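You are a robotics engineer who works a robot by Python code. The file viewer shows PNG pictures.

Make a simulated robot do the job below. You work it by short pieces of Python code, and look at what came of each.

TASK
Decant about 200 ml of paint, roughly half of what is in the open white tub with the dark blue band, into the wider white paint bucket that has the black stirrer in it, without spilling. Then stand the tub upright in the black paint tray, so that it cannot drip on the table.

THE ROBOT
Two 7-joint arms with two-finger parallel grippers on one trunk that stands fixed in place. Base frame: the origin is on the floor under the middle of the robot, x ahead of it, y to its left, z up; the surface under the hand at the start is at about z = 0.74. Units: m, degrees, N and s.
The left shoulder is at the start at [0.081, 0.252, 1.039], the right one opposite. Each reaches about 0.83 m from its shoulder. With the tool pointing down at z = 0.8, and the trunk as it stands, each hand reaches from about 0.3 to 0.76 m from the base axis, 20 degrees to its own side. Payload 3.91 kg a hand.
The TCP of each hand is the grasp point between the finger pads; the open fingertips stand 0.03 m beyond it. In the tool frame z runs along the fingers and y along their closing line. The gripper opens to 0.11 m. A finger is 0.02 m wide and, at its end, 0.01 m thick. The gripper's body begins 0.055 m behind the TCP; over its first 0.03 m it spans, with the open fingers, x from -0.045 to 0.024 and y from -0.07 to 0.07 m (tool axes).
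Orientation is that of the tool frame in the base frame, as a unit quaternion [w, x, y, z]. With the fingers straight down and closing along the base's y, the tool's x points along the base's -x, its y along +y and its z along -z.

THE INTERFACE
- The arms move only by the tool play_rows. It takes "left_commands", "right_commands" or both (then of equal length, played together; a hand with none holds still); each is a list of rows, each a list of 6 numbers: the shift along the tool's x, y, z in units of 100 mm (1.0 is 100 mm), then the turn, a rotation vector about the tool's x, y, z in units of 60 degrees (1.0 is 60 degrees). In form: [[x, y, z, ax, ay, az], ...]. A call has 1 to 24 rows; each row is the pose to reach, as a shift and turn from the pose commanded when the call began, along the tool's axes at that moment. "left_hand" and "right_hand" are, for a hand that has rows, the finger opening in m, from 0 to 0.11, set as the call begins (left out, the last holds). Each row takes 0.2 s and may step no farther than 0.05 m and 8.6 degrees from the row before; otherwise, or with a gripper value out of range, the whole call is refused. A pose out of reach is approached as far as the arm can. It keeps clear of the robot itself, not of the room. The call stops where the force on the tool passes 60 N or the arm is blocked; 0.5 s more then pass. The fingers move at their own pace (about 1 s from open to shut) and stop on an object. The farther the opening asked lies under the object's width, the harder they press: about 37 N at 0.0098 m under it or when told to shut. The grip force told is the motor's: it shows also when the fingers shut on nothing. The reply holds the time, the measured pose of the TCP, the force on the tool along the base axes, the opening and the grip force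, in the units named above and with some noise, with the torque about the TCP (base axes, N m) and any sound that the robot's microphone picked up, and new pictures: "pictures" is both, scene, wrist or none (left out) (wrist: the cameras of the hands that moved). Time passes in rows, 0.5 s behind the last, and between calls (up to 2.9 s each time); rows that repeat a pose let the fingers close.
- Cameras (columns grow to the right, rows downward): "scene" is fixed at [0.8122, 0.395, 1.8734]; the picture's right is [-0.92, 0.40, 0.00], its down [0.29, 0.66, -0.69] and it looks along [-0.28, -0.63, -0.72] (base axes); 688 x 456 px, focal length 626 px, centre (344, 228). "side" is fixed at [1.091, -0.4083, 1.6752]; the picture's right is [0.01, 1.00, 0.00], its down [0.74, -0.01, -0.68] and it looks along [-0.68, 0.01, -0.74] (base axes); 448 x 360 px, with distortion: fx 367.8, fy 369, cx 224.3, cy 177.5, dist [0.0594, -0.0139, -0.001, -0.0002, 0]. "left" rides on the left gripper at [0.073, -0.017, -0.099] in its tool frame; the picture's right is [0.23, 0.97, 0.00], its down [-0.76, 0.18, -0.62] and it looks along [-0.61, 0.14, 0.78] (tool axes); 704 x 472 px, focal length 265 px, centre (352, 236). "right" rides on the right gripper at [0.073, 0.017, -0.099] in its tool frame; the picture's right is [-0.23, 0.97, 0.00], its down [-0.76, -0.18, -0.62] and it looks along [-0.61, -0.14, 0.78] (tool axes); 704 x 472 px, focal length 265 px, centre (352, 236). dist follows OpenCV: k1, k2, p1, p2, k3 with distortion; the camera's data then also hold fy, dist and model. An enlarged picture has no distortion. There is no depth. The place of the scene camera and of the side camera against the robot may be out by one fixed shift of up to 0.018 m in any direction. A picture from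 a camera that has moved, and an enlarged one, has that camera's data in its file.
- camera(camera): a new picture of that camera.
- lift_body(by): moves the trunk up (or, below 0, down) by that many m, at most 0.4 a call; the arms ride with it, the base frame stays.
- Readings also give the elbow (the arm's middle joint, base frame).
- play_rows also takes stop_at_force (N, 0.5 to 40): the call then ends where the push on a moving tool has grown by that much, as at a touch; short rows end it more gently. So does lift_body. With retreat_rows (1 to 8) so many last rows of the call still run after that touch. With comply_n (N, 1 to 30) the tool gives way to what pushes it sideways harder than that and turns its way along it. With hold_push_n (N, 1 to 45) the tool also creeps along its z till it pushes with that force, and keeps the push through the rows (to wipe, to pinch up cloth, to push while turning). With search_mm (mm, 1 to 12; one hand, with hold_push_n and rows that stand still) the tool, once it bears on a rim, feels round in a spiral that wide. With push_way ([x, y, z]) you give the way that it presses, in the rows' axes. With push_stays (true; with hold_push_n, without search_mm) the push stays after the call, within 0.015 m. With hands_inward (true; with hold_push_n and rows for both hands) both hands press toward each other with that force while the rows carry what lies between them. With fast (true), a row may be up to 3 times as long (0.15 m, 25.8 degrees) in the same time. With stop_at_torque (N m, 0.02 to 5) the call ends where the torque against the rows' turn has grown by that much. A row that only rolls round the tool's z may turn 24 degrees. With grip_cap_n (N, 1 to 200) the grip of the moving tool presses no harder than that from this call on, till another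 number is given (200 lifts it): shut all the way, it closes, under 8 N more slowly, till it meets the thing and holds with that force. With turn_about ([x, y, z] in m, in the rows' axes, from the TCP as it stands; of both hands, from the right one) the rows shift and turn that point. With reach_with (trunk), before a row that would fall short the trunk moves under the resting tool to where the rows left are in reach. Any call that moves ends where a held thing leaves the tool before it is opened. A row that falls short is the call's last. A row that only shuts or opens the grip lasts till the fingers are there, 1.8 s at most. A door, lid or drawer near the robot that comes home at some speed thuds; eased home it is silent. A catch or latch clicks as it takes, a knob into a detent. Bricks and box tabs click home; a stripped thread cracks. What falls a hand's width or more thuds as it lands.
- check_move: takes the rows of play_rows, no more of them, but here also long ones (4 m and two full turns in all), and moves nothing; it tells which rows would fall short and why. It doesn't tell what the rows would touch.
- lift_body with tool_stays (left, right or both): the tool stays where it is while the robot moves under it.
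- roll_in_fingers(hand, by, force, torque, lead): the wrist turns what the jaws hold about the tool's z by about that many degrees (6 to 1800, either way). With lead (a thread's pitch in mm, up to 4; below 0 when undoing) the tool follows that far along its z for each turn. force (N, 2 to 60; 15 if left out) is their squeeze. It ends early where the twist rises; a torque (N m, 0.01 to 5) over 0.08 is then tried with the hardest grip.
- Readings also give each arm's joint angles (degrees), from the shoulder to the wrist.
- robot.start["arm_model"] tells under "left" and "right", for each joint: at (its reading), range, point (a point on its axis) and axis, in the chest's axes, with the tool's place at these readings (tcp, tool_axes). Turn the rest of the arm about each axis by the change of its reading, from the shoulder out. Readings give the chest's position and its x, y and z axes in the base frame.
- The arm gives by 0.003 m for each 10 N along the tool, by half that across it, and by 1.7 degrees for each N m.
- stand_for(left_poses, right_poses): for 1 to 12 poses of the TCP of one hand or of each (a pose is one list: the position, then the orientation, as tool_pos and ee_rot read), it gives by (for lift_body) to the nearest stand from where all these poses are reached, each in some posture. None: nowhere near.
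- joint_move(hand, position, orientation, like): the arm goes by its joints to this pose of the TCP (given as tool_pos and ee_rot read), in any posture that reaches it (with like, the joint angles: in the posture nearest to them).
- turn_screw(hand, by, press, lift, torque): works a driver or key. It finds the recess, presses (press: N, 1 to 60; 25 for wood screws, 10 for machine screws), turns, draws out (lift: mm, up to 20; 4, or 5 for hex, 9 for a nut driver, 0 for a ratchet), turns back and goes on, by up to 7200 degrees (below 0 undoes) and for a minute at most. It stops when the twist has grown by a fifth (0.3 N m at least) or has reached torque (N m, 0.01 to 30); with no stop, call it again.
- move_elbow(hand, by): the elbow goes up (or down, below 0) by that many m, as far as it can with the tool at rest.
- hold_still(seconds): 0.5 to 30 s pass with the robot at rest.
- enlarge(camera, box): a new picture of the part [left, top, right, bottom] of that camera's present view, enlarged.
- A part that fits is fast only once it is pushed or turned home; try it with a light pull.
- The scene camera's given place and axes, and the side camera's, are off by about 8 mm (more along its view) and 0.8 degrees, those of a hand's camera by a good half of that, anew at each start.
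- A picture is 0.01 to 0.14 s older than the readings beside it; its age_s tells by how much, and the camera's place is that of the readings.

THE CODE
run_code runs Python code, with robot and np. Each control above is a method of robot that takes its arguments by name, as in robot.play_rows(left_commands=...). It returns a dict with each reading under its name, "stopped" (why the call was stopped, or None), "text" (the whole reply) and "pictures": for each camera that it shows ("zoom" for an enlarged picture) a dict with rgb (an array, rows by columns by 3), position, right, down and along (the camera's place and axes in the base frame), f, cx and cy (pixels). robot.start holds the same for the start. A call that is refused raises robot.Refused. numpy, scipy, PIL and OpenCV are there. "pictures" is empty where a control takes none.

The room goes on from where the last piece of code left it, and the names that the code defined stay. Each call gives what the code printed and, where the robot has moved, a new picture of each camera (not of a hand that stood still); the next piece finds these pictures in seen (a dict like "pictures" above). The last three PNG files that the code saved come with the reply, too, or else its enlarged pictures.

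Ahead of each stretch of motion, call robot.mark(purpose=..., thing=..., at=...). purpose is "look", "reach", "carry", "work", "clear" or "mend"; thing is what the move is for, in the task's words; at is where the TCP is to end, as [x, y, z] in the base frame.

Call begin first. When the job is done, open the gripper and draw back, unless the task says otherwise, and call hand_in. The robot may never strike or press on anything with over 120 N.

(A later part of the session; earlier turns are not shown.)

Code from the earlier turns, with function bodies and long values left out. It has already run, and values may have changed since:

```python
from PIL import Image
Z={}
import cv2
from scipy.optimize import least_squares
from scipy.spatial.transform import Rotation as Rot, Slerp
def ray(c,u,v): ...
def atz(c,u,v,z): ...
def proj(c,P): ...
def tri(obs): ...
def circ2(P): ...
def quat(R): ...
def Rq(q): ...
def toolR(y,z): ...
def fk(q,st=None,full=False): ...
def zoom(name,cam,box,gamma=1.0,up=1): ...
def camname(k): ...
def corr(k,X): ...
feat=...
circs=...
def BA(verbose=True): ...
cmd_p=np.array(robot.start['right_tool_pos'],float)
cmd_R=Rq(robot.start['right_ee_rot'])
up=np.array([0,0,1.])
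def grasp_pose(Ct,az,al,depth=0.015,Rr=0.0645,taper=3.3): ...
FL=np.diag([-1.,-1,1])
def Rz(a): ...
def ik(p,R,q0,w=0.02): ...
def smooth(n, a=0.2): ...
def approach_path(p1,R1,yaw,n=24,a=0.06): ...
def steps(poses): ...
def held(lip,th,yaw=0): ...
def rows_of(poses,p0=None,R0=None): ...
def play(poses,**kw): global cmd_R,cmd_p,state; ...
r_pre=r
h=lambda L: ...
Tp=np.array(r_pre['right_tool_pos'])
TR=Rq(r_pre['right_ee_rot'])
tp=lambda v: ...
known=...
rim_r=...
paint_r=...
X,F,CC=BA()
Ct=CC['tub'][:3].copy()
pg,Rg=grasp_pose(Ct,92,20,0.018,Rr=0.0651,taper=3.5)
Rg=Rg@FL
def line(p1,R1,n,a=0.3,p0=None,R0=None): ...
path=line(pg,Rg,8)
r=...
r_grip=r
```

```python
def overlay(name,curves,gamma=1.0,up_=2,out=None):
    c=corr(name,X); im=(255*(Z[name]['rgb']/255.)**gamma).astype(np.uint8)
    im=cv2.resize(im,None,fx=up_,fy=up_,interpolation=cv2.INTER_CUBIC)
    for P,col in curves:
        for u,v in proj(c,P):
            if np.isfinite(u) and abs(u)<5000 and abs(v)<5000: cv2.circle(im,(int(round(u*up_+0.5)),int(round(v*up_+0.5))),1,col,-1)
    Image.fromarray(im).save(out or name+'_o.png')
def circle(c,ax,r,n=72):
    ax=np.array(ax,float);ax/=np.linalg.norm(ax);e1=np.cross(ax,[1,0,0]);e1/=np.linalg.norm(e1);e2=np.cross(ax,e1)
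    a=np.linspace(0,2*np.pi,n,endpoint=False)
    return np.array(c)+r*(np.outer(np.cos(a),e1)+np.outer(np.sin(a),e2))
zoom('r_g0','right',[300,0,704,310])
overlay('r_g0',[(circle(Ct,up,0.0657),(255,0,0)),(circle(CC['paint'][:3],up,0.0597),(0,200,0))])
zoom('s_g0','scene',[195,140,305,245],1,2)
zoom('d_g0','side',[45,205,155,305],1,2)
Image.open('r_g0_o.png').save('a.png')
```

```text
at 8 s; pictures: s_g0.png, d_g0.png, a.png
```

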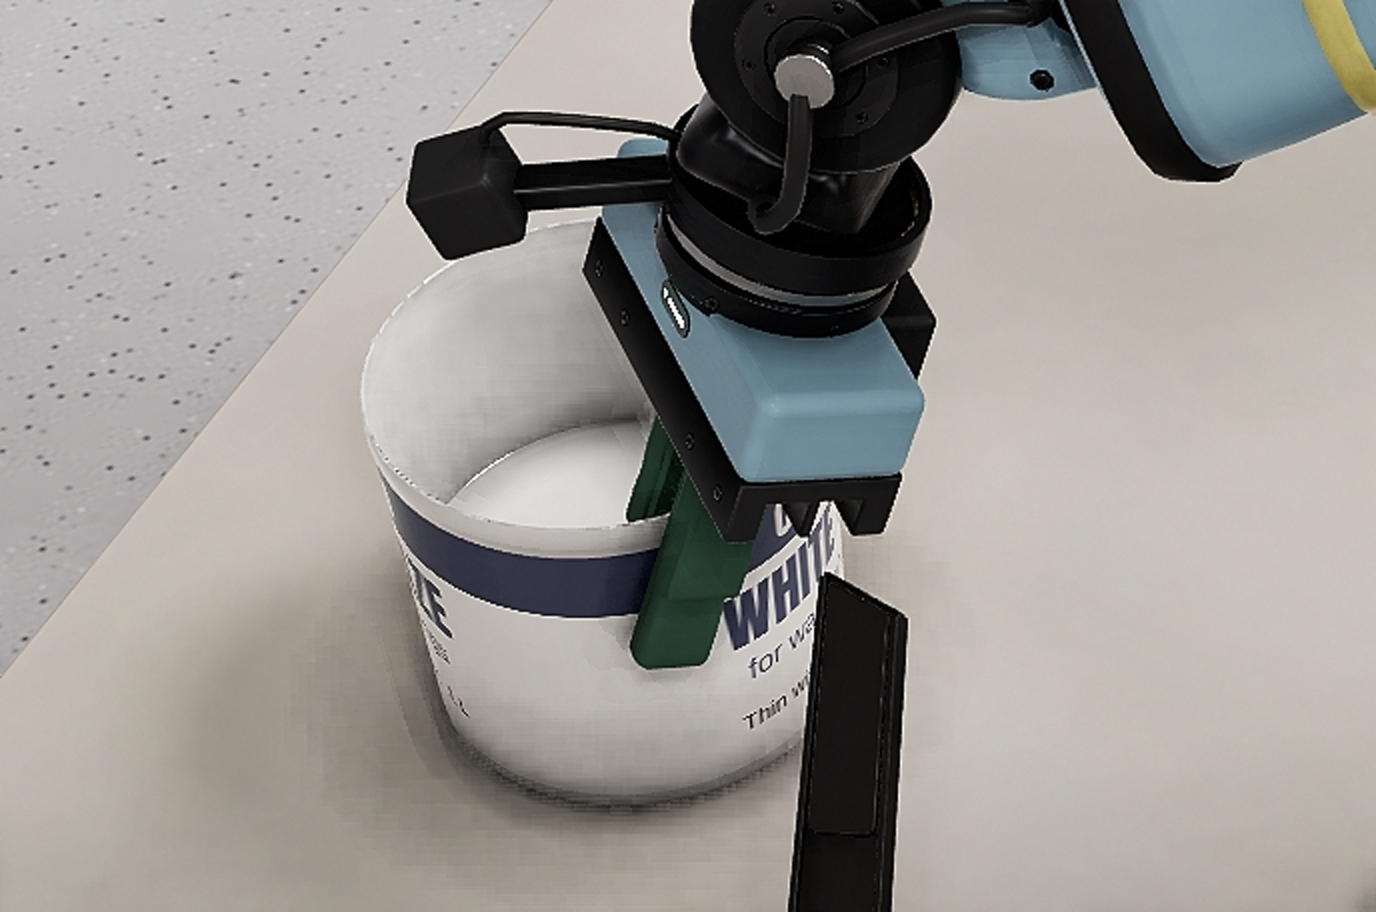

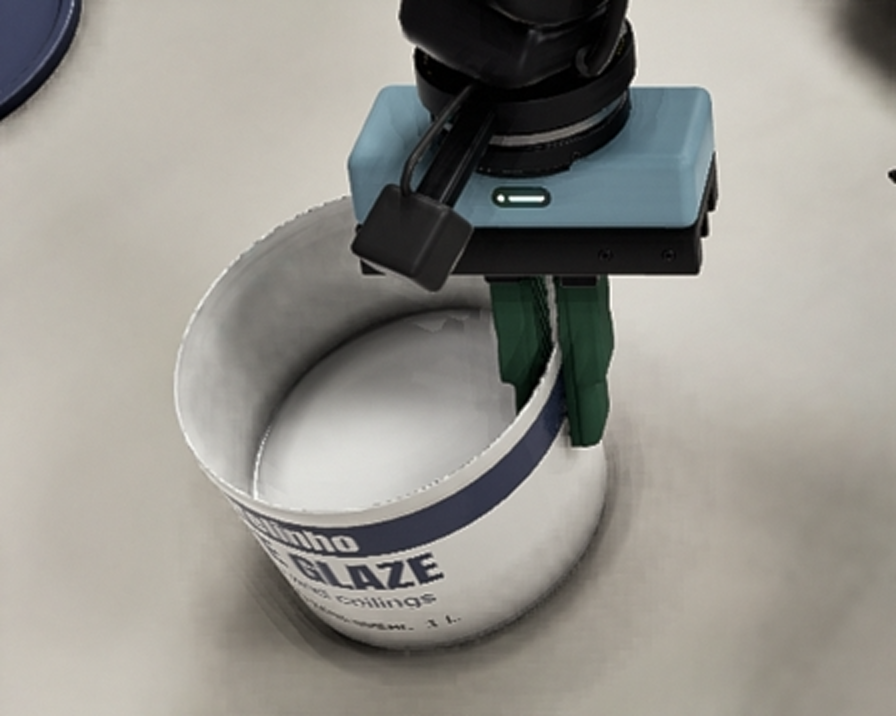

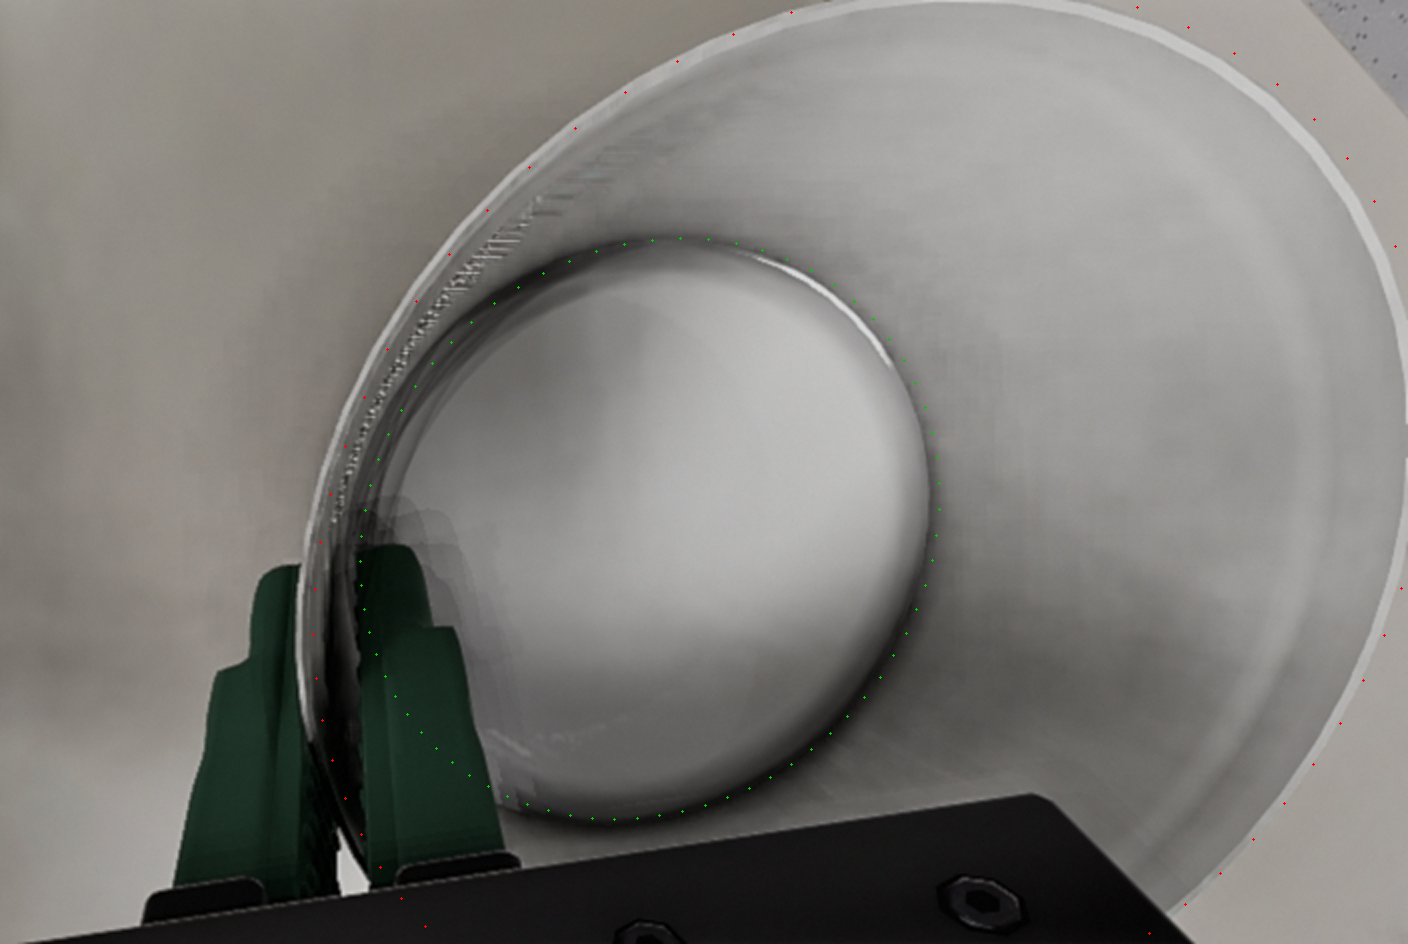

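```python
p1=pg+np.array([0.0,0.01,0.14])
path=line(p1,Rg,10,0.4)
print(robot.check_move(right_commands=rows_of(path))['text'])
robot.mark(purpose='carry',thing='open white tub with the dark blue band',at=[0.689,-0.325,1.04])
r=play(path)
r_lift=r
zoom('r_g1','right',[300,0,704,310],1,2)
zoom('s_g1','scene',[180,90,310,215],1,2)
zoom('d_g1','side',[10,160,140,290],1,2)
```

```text
every row is in reach
t: 10.6
left_tool_pos: [0.4334, 0.0001, 1.1651]
left_ee_rot: [0.0, -0.001, 1.0, 0.0]
left_contact_force: [-0.2, 0.7, 0.6]
left_torque: [0.03, 0.02, 0.01]
left_finger_gap: 0.1099
left_gripper_force: 0.1
left_joint angles: [153.1, 7.3, -71.8, 78.0, -63.1, 115.1, -98.3]
left_elbow: [0.3644, 0.2671, 1.2116]
right_tool_pos: [0.6005, -0.6698, 0.9735]
right_ee_rot: [0.029, 0.984, 0.024, 0.174]
right_contact_force: [-0.2, -0.7, 0.5]
right_torque: [-0.01, -0.02, 0.01]
right_finger_gap: 0.0
right_gripper_force: 25.7
right_joint angles: [-16.9, 133.3, 7.4, 40.1, -25.9, 64.4, -35.3]
right_elbow: [0.2782, -0.4916, 1.1646]
right joints allow a turn about the tool's z of: [220.0, -140.0]
trunk travel left (down, up): [-0.301, 0.214]
chest position: [0.0653, 0.0005, 1.0504]
chest axes: [[0.8331, 0.0, -0.5532], [0.0, 1.0, 0.0001], [0.5532, 0.0, 0.8331]]
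stopped in row 10 (right hand): the held thing left the tool; the commanded pose is now the measured one
err [ 0.0003  0.0006 -0.0004] [-0.2517  0.0049  0.1322]
at 11 s; pictures: scene, right, side, r_g1.png, s_g1.png, d_g1.png
```

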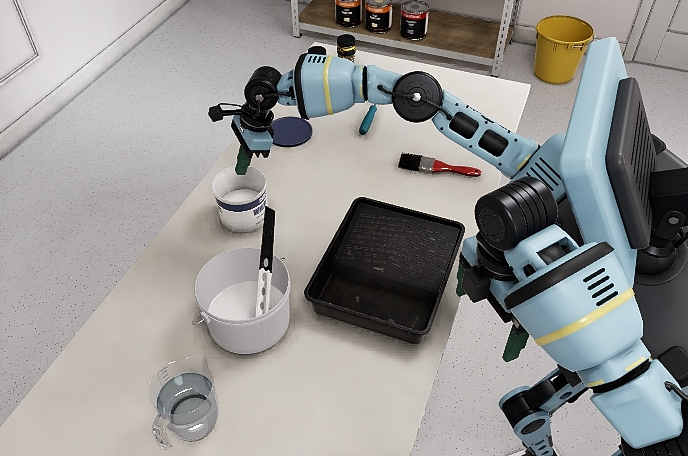

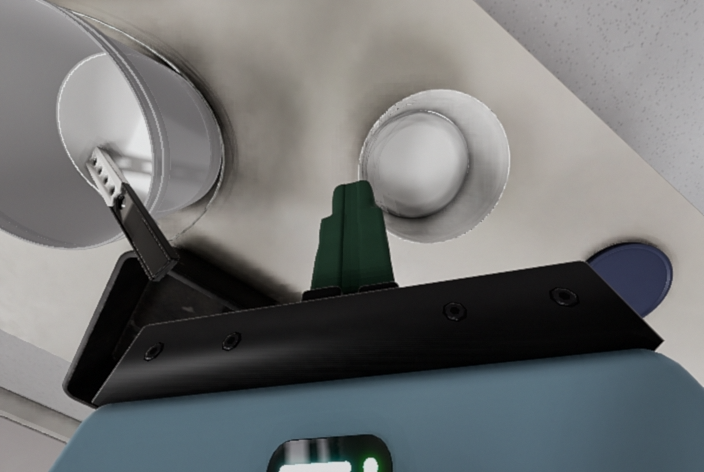

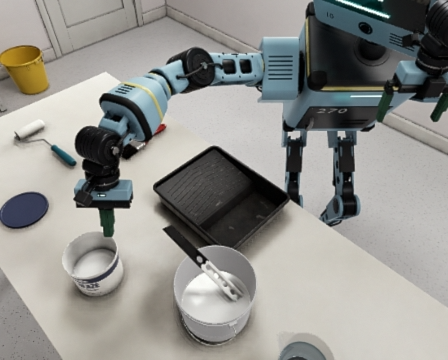

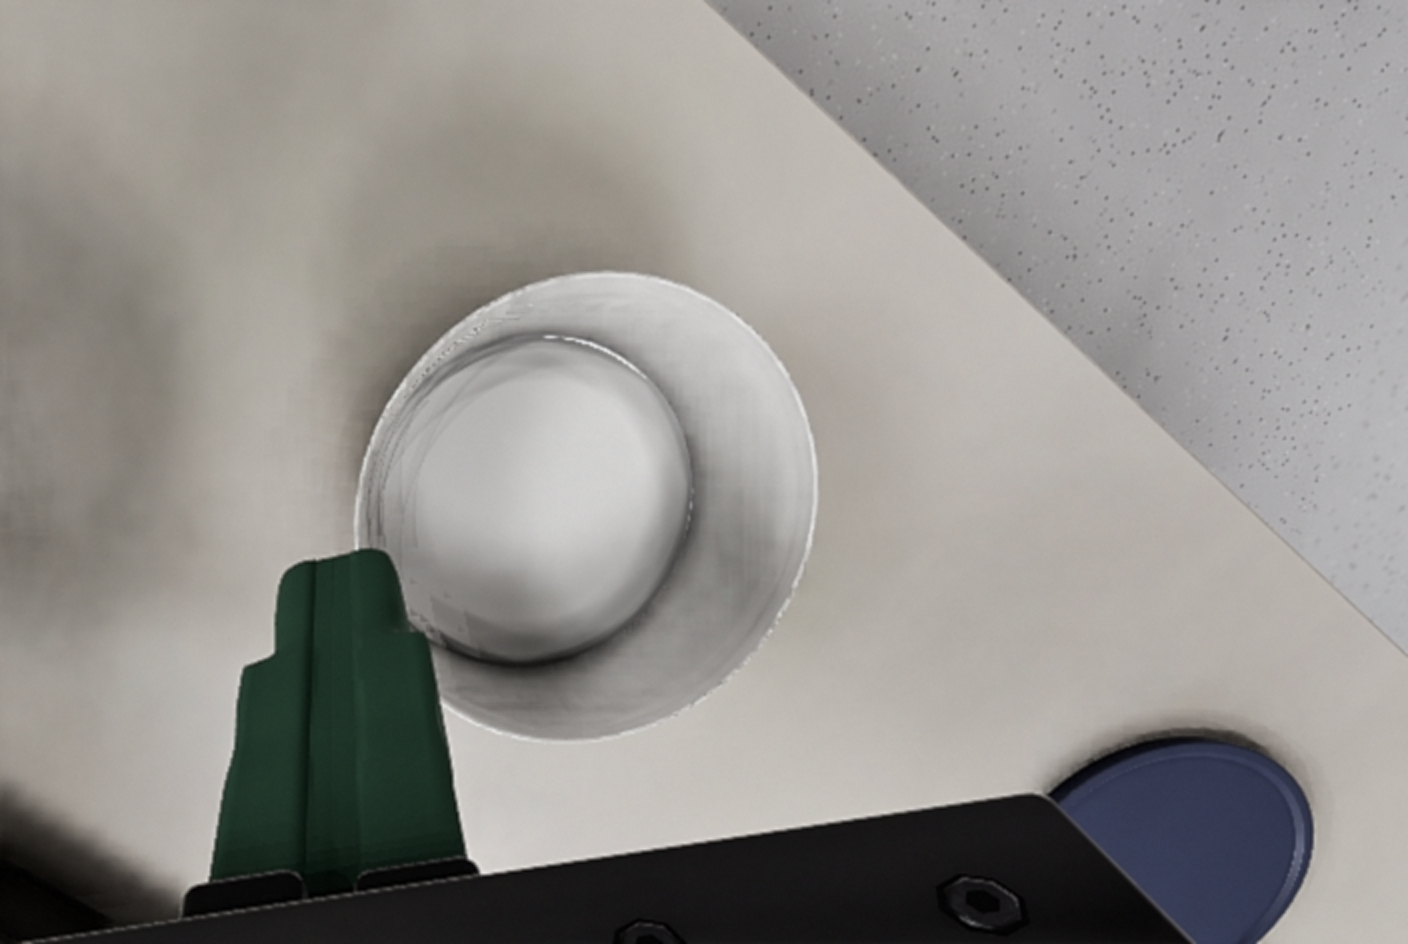

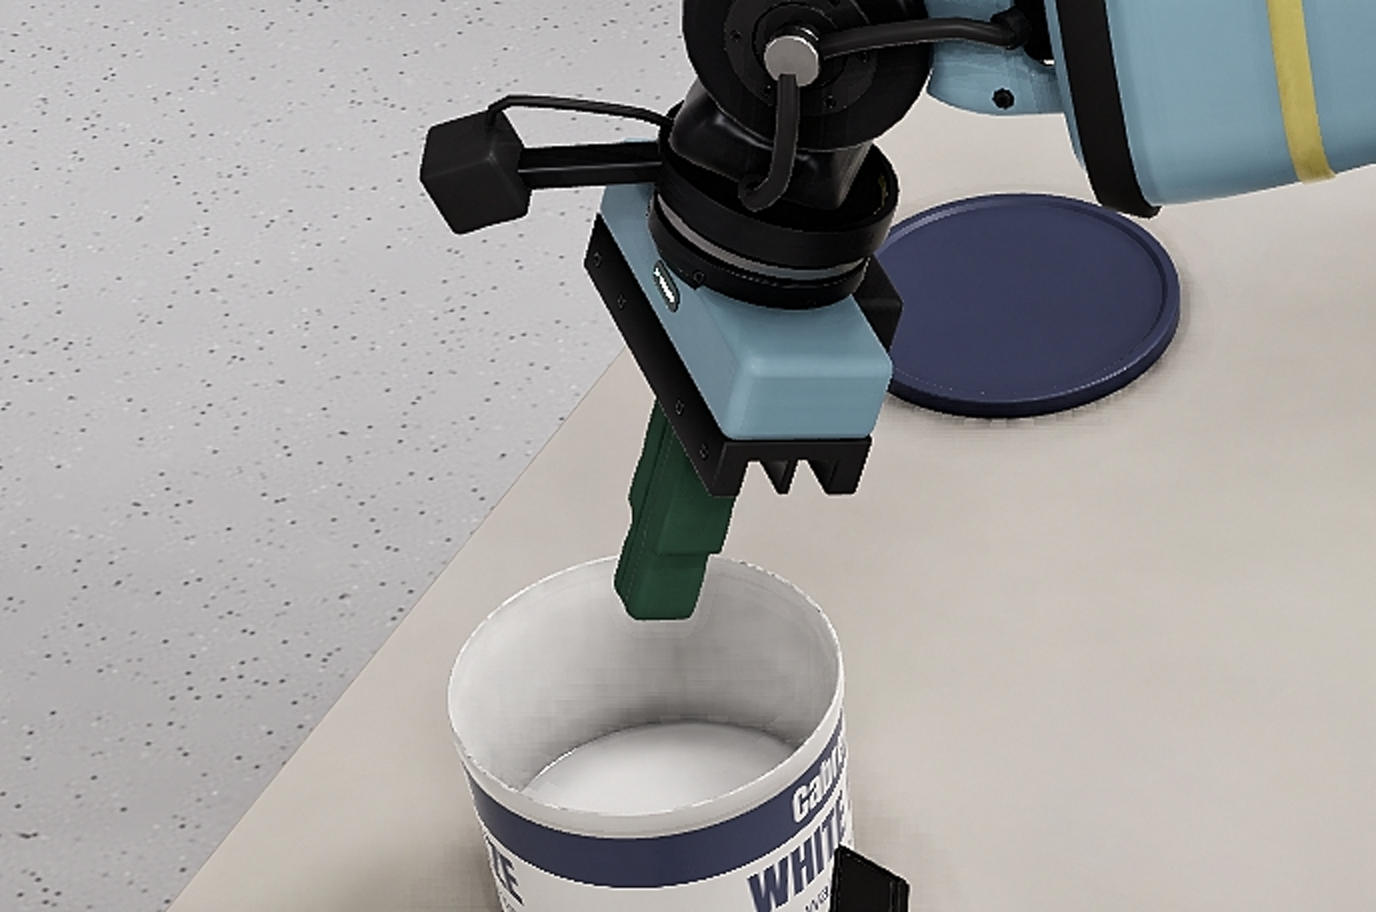

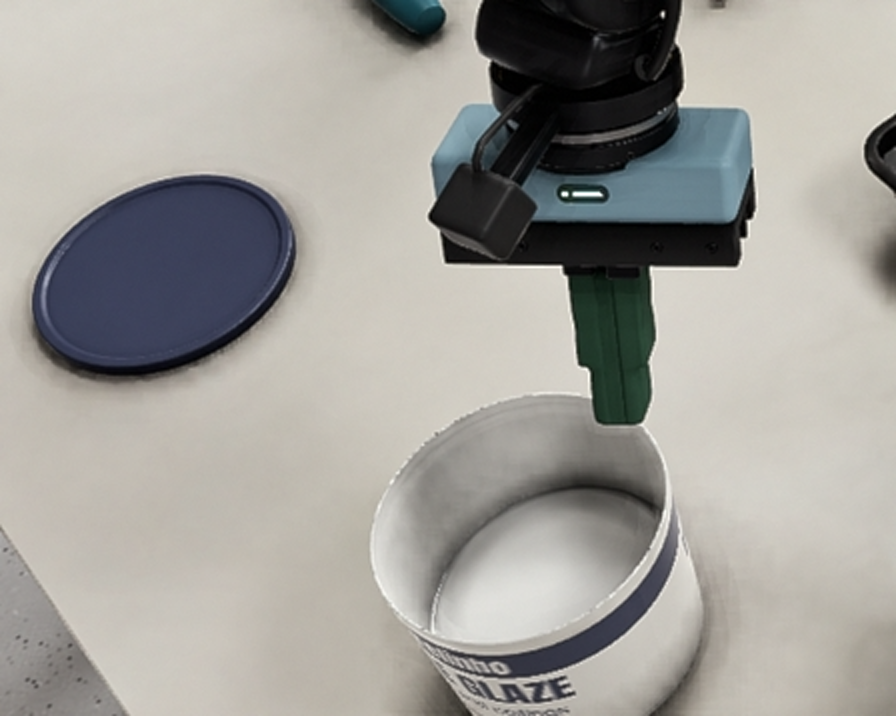

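```python
rim1=h([(355,520),(372,450),(420,370),(500,300),(605,270),(700,293),(775,360),(817,475),(800,570),(745,660),(660,722),(560,741),(490,728),(445,707)])
for z in [0.85,0.852,0.854]: print(z,circ2(np.array([atz(corr('r_g1',X),u,v,z) for u,v in rim1])))
pa=h([(550,337),(610,352),(660,390),(688,455),(692,500),(665,580),(610,640),(520,665),(440,648),(372,510),(400,410),(470,353)])
print(circ2(np.array([atz(corr('r_g1',X),u,v,0.779) for u,v in pa])))
def fit_rim(obs,c0,ax0,r=0.0657):
    def f(x):
        ax=np.array(ax0)+x[3]*e1+x[4]*e2;ax/=np.linalg.norm(ax);out=[]
        for k,pp in obs:
            c=corr(k,X)
            for u,v in pp:
                p,d=ray(c,u,v);Q=p+d*((x[:3]-p)@ax)/(d@ax);out.append(np.linalg.norm(Q-x[:3])-r)
        return np.array(out)
    e1=np.cross(ax0,[1,0,0]);e1/=np.linalg.norm(e1);e2=np.cross(ax0,e1)
    s=least_squares(f,np.r_[c0,0,0],x_scale=[.01,.01,.01,.1,.1]);ax=np.array(ax0)+s.x[3]*e1+s.x[4]*e2
    return s.x[:3],ax/np.linalg.norm(ax),np.std(s.fun)
g0=h([(296,640),(303,550),(330,435),(385,325),(470,215),(580,118),(700,45),(820,2),(1090,2),(1200,47),(1290,112),(1365,210),(1404,310),(1403,560),(1360,680),(1290,790),(1200,885)])
c_,a_,e_=fit_rim([('r_g0',g0)],Ct,up);print(c_,a_,e_)
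Tg=np.array(r_grip['right_tool_pos']);TRg=Rq(r_grip['right_ee_rot'])
for y in [-0.003,0.003]:
  for x,z in [(0.01,0.03),(-0.01,0.03),(0.01,0),(-0.01,0),(0.01,-0.015),(-0.01,-0.02)]:
    P=Tg+TRg@np.array([x,y,z])-c_;dz=P@a_;rad=np.linalg.norm(P-dz*a_)
    print(y,x,z,'depth',round(-dz,4),'rad-outerwall',round(rad-(0.0657+dz*0.06),4))
print(fit_rim([('r_g1',rim1)],Ct,up),fit_rim([('r_tub',rim_r)],Ct,up))
zoom('s_n','scene',[200,150,290,245],1,2)
zoom('r_n','right',[290,160,420,300],0.6,2)
zoom('d_n','side',[45,215,140,310],1,2)
```

```text
0.85 (array([ 0.604 , -0.7415]), np.float64(0.06565898679697424), np.float64(0.000512846257605709))
0.852 (array([ 0.6043, -0.741 ]), np.float64(0.06511201695784784), np.float64(0.0005085740102150001))
0.854 (array([ 0.6045, -0.7405]), np.float64(0.0645650471187094), np.float64(0.0005043017628242525))
(array([ 0.6042, -0.7409]), np.float64(0.05975021666384485), np.float64(0.0006049965241330967))
[ 0.6041 -0.7419  0.8517] [-0.0039  0.0242  0.9997] 0.0001367608279743027
-0.003 0.01 0.03 depth 0.0408 rad-outerwall 0.0031
-0.003 -0.01 0.03 depth 0.0476 rad-outerwall 0.0009
-0.003 0.01 0 depth 0.0126 rad-outerwall 0.0004
-0.003 -0.01 0 depth 0.0194 rad-outerwall 0.0012
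-0.003 0.01 -0.015 depth -0.0015 rad-outerwall -0.0003
-0.003 -0.01 -0.02 depth 0.0006 rad-outerwall 0.0022
0.003 0.01 0.03 depth 0.0406 rad-outerwall -0.0027
0.003 -0.01 0.03 depth 0.0474 rad-outerwall -0.0051
0.003 0.01 0 depth 0.0124 rad-outerwall -0.0055
0.003 -0.01 0 depth 0.0192 rad-outerwall -0.0047
0.003 0.01 -0.015 depth -0.0017 rad-outerwall -0.0063
0.003 -0.01 -0.02 depth 0.0004 rad-outerwall -0.0036
(array([ 0.6037, -0.7416,  0.8508]), array([-0.0237, -0.0145,  0.9996]), np.float64(0.0004675064888801319)) (array([ 0.6043, -0.7446,  0.8512]), array([-0.0037,  0.0019,  1.    ]), np.float64(0.00013987110609470257))
at 11 s; pictures: s_n.png, r_n.png, d_n.png
```

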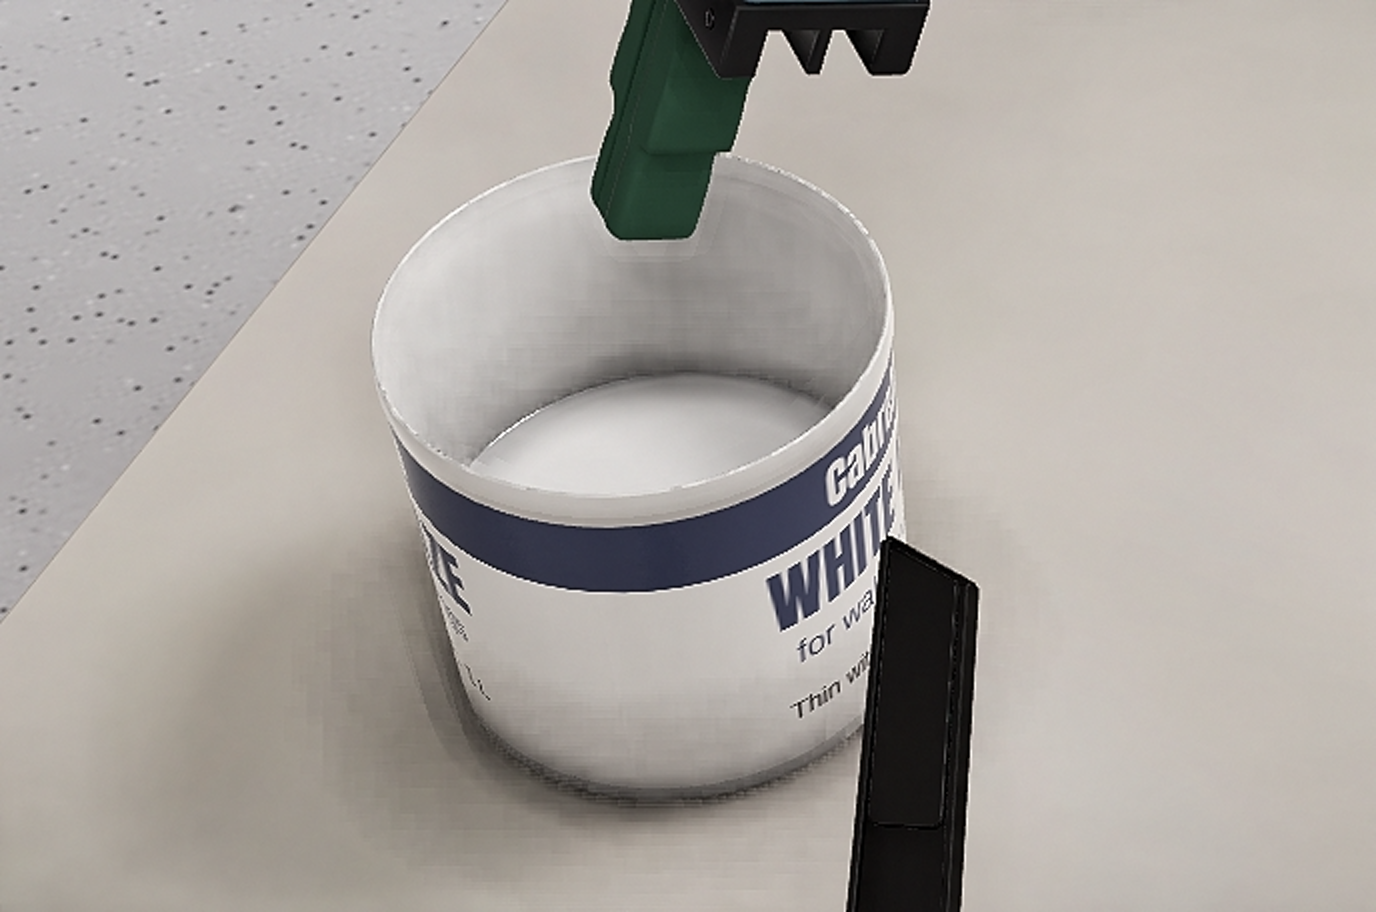

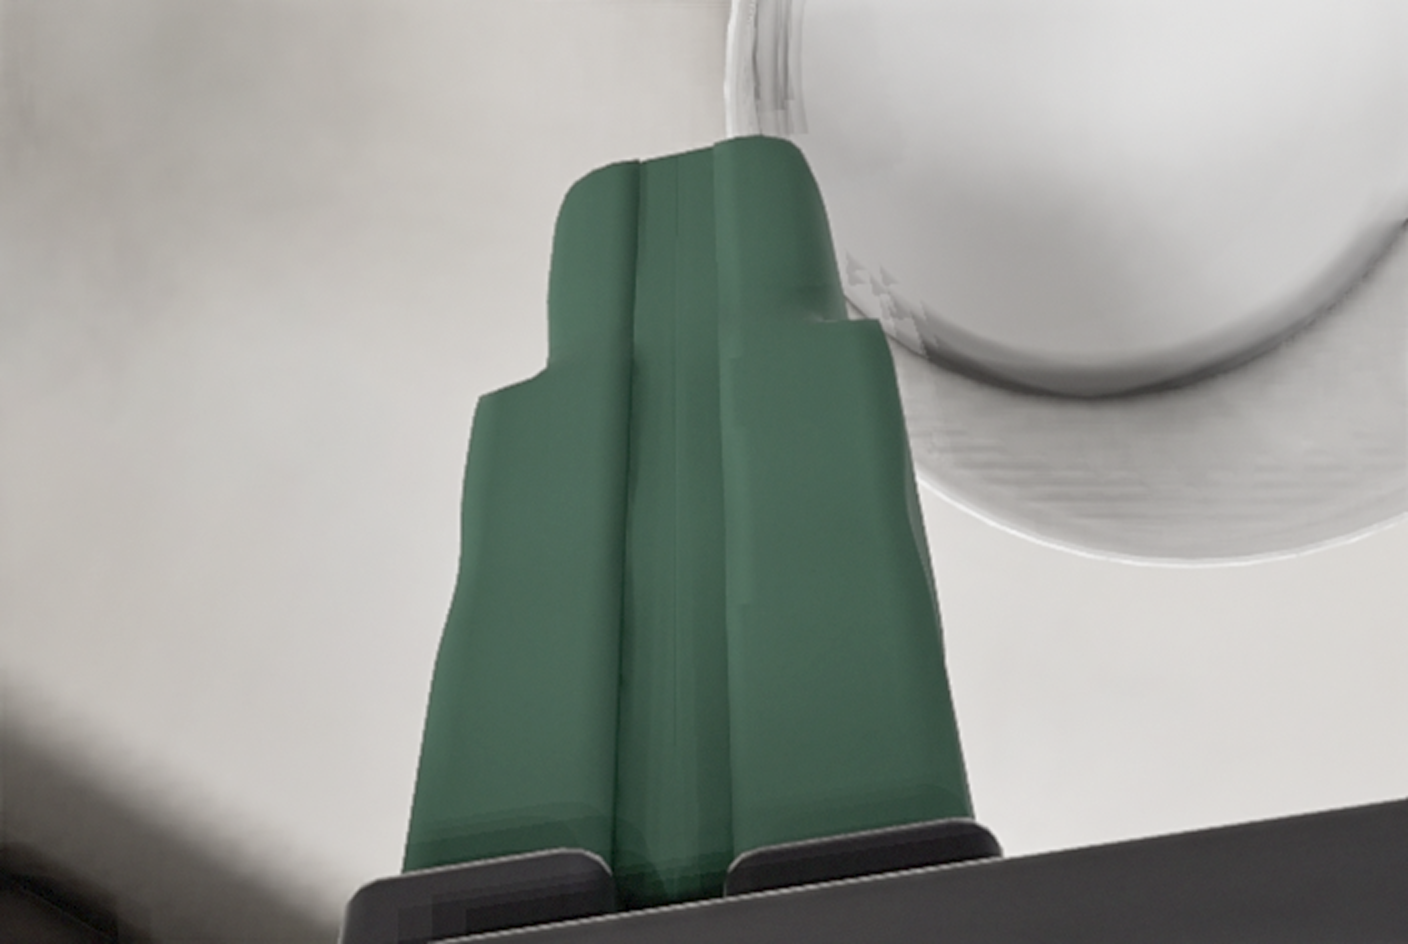

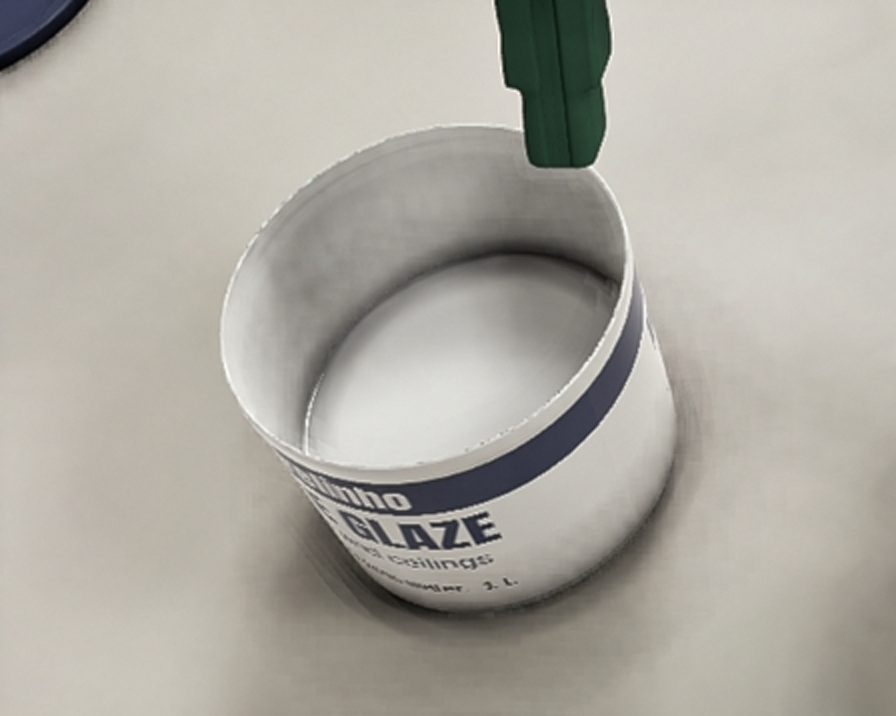

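```python
Ct=np.array([0.6043,-0.741,0.8515])
sh=np.array([0.082,-0.2515,1.039])
Bc=CC['bucket'][:3].copy()
def make_held(pg,Rg,Ct,az):
    n=np.array([np.cos(np.radians(az)),np.sin(np.radians(az)),0]); lip0=Ct-0.0657*n
    def held(lip,th,azn=az):
        Y=Rz(azn-az); d=Y@(-n); ax=np.cross(up,d)
        M=Rot.from_rotvec(ax*np.radians(th)).as_matrix()@Y
        return np.array(lip)+M@(pg-lip0),M@Rg
    return held,lip0
for az,al in [(137,0),(128,4),(122,6),(118,8),(112,10)]:
    p,R=grasp_pose(Ct,az,al,0.028,Rr=0.0645,taper=3.0);R=R@FL
    hd,l0=make_held(p,R,Ct,az)
    u=(sh-Ct)*[1,1,0];u/=np.linalg.norm(u)
    seq=[(p-0.07*R[:,2],R),(p,R),(p+[0,0,0.03],R),(p+0.012*u+[0,0,0.12],R),hd(l0+0.05*u+[0,0,0.21],0,az-10),hd([0.62,-0.56,1.07],10,80),hd([0.66,-0.48,1.04],20,74),hd([0.685,-0.44,0.97],38,72),hd([0.685,-0.44,0.94],52,72),hd([0.685,-0.44,0.92],68,72),hd([0.685,-0.44,0.97],38,72)]
    print(az,al,[round(float(np.linalg.norm(a-0.19*b[:,2]-sh)),3) for a,b in seq])
    print(robot.check_move(right_commands=rows_of(seq))['text'])
```

```text
137 0 [0.641, 0.643, 0.643, 0.638, 0.623, 0.63, 0.65, 0.648, 0.642, 0.642, 0.648]
right hand would fall short: row 7, 8, 9, 10, 11 (row 7: joint 2 at its end (1 is at the shoulder); short by 0.089 m and 11.0 degrees; no clear posture reaches the last pose from here; it does with the tool turned by [15.0, -23.0, -12.0] degrees about the base axes; with reach_with the robot looks for a place from which the rows are in reach)
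128 4 [0.639, 0.642, 0.642, 0.637, 0.623, 0.617, 0.638, 0.635, 0.629, 0.629, 0.635]
right hand would fall short: row 7, 8, 11 (row 7: joint 2 at its end (1 is at the shoulder); short by 0.054 m and 7.0 degrees; another posture of the arm reaches the last pose; with reach_with the robot looks for a place from which the rows are in reach)
122 6 [0.636, 0.641, 0.64, 0.635, 0.623, 0.611, 0.631, 0.629, 0.622, 0.622, 0.629]
right hand would fall short: row 7, 8, 11 (row 7: joint 2 at its end (1 is at the shoulder); short by 0.033 m and 4.0 degrees; another posture of the arm reaches the last pose; with reach_with the robot looks for a place from which the rows are in reach)
118 8 [0.633, 0.639, 0.638, 0.633, 0.622, 0.605, 0.625, 0.622, 0.616, 0.616, 0.622]
right hand would fall short: row 7, 8 (row 7: joint 2 at its end (1 is at the shoulder); short by 0.019 m and 2.0 degrees; another posture of the arm reaches the last pose; with reach_with the robot looks for a place from which the rows are in reach)
112 10 [0.629, 0.636, 0.636, 0.63, 0.62, 0.598, 0.618, 0.615, 0.609, 0.609, 0.615]
every row is in reach
at 11 s; pictures: scene, side
```

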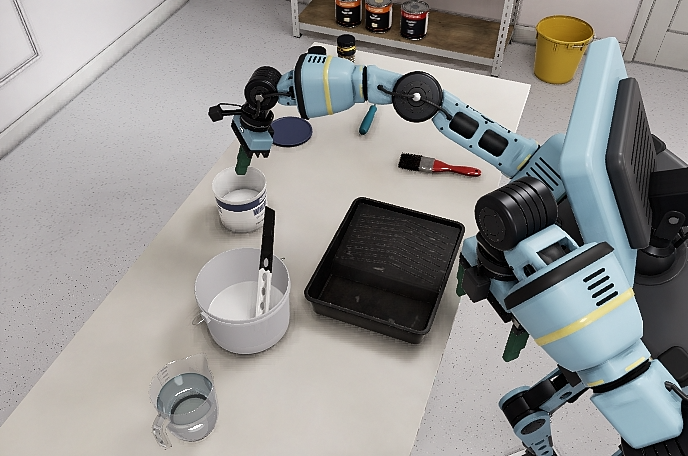

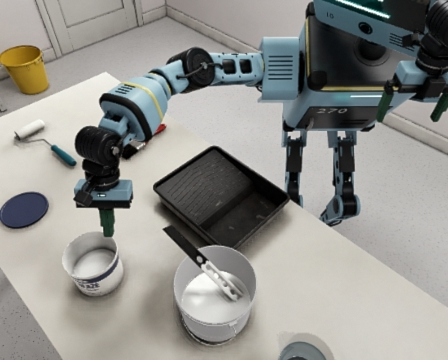

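```python
from scipy.interpolate import CubicSpline, PchipInterpolator
def spline(keys,n,a=0.25,wrot=0.3,p0=None,R0=None):
    # smooth path through key poses, from the commanded pose
    p0=cmd_p if p0 is None else p0; R0=cmd_R if R0 is None else R0
    V=np.array([np.r_[p0,0,0,0]]+[np.r_[p,Rot.from_matrix(R0.T@R).as_rotvec()] for p,R in keys])
    W=np.array([1,1,1,wrot,wrot,wrot])
    s=np.r_[0,np.cumsum(np.linalg.norm(np.diff(V,axis=0)*W,axis=1))];s/=s[-1]
    f=PchipInterpolator(s,V)
    return [(v[:3],R0@Rot.from_rotvec(v[3:]).as_matrix()) for v in f(smooth(n,a))]
az,al=120,7
pg,Rg=grasp_pose(Ct,az,al,0.028,Rr=0.0640,taper=3.2);Rg=Rg@FL
path=spline([(pg-0.082*Rg[:,2],Rg),(pg,Rg)],14,0.2)
for p,R in path: print(p,(p+0.03*R[:,2]))
print(steps(path),robot.check_move(right_commands=rows_of(path))['text'])
robot.mark(purpose='mend',thing='open white tub with the dark blue band',at=[float(v) for v in pg])
r=play(path,right_hand=0.04)
ok=r['stopped'] is None and np.linalg.norm(r['right_contact_force'])<4 and np.linalg.norm(np.array(r['right_tool_pos'])-pg)<0.004
if ok:
    r=play([(pg,Rg)],right_hand=0.0); r_grip=r
    zoom('r_g2','right',[300,0,704,310],1,2)
    p1=pg+[0,0,0.012]
    r=play(line(p1,Rg,4,0.4)+[(p1,Rg)]*2); r_lift=r
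    zoom('r_g3','right',[300,0,704,310],1,2)
    zoom('s_g3','scene',[195,140,305,245],1,2)
```

```text
[ 0.5986 -0.6705  0.9734] [ 0.6087 -0.6719  0.9452]
[ 0.5934 -0.6727  0.9726] [ 0.6028 -0.6737  0.9442]
[ 0.5856 -0.6761  0.9693] [ 0.5939 -0.6766  0.9405]
[ 0.5782 -0.6795  0.963 ] [ 0.5854 -0.6796  0.9339]
[ 0.5723 -0.6824  0.9544] [ 0.5785 -0.6823  0.925 ]
[ 0.5678 -0.6847  0.9438] [ 0.5731 -0.6845  0.9143]
[ 0.5646 -0.6865  0.9319] [ 0.5692 -0.6862  0.9023]
[ 0.5627 -0.6876  0.919 ] [ 0.5669 -0.6873  0.8893]
[ 0.5621 -0.688   0.9055] [ 0.5661 -0.6877  0.8758]
[ 0.5629 -0.688   0.8886] [ 0.5669 -0.6876  0.8589]
[ 0.5656 -0.6879  0.8661] [ 0.5696 -0.6875  0.8363]
[ 0.5693 -0.6875  0.8429] [ 0.5733 -0.6871  0.8132]
[ 0.572  -0.6871  0.8284] [ 0.576  -0.6867  0.7987]
[ 0.573  -0.687   0.8235] [ 0.577  -0.6866  0.7938]
(np.float64(0.023426965227002525), np.float64(5.511848695275224)) every row is in reach
t: 13.9
left_tool_pos: [0.4333, 0.0002, 1.1652]
left_ee_rot: [0.0, -0.001, 1.0, 0.0]
left_contact_force: [0.6, -0.5, -0.2]
left_torque: [0.01, -0.01, -0.01]
left_finger_gap: 0.1099
left_gripper_force: 0.1
left_joint angles: [153.1, 7.3, -71.8, 78.0, -63.1, 115.1, -98.3]
left_elbow: [0.3644, 0.2671, 1.2116]
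right_tool_pos: [0.5724, -0.687, 0.8233]
right_ee_rot: [0.009, 0.964, 0.259, 0.065]
right_contact_force: [-0.8, -0.3, -0.5]
right_torque: [-0.02, -0.01, 0.03]
right_finger_gap: 0.0398
right_gripper_force: 0.0
right_joint angles: [-47.2, 133.1, 18.6, 20.1, -20.1, 72.9, -70.2]
right_elbow: [0.3148, -0.487, 1.0474]
right joints allow a turn about the tool's z of: [250.0, -100.0]
trunk travel left (down, up): [-0.301, 0.214]
chest position: [0.0652, 0.0006, 1.0504]
chest axes: [[0.8331, 0.0, -0.5531], [0.0, 1.0, 0.0], [0.5531, 0.0, 0.8331]]
err [-0.0006 -0.     -0.0002] [ 0.2076  0.1952 -0.1033]
t: 14.6
left_tool_pos: [0.4334, 0.0001, 1.1652]
left_ee_rot: [0.0, -0.001, 1.0, 0.0]
left_contact_force: [0.5, 0.4, -0.4]
left_mean force: [-0.31, -0.11, -0.04]
left_torque: [-0.02, 0.0, 0.02]
left_finger_gap: 0.1099
left_gripper_force: 0.1
left_joint angles: [153.1, 7.3, -71.8, 78.0, -63.1, 115.1, -98.3]
left_elbow: [0.3644, 0.2671, 1.2116]
right_tool_pos: [0.572, -0.6866, 0.8242]
right_ee_rot: [0.009, 0.963, 0.26, 0.065]
right_contact_force: [-0.4, -1.0, 1.0]
right_mean force: [0.47, -0.37, 0.04]
right_torque: [0.06, 0.03, 0.08]
right_finger_gap: 0.0047
right_gripper_force: 36.7
right_joint angles: [-47.5, 133.1, 18.7, 19.6, -20.0, 73.3, -70.5]
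right_elbow: [0.3178, -0.4876, 1.0462]
right joints allow a turn about the tool's z of: [250.0, -100.0]
trunk travel left (down, up): [-0.301, 0.214]
chest position: [0.0652, 0.0006, 1.0504]
chest axes: [[0.8331, 0.0, -0.5531], [0.0, 1.0, 0.0], [0.5531, 0.0, 0.8331]]
err [-0.001   0.0004  0.0007] [0.1989 0.1891 0.0368]
t: 16.7
left_tool_pos: [0.4326, 0.0002, 1.1647]
left_ee_rot: [0.0, -0.001, 1.0, 0.0]
left_contact_force: [-1.1, 0.5, 0.4]
left_mean force: [0.02, 0.11, -0.03]
left_torque: [0.02, 0.05, -0.03]
left_finger_gap: 0.1099
left_gripper_force: 0.0
left_joint angles: [153.1, 7.3, -71.8, 78.0, -63.1, 115.1, -98.3]
left_elbow: [0.3644, 0.2671, 1.2116]
right_tool_pos: [0.5735, -0.6874, 0.8355]
right_ee_rot: [0.007, 0.964, 0.259, 0.066]
right_contact_force: [0.0, 0.3, -7.0]
right_mean force: [0.0, -0.16, -5.64]
right_torque: [0.3, 0.17, 0.0]
right_finger_gap: 0.0048
right_gripper_force: 36.8
right_joint angles: [-46.0, 133.2, 18.3, 19.7, -20.3, 74.3, -70.2]
right_elbow: [0.3153, -0.4886, 1.0561]
right joints allow a turn about the tool's z of: [240.0, -100.0]
trunk travel left (down, up): [-0.301, 0.214]
chest position: [0.064, -0.0015, 1.05]
chest axes: [[0.8328, 0.0002, -0.5536], [0.0, 1.0, 0.0005], [0.5536, -0.0004, 0.8328]]
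err [ 0.0005 -0.0004 -0.    ] [ 0.4581  0.1444 -0.0869]
at 17 s; pictures: scene, right, side, r_g2.png, r_g3.png, s_g3.png
```

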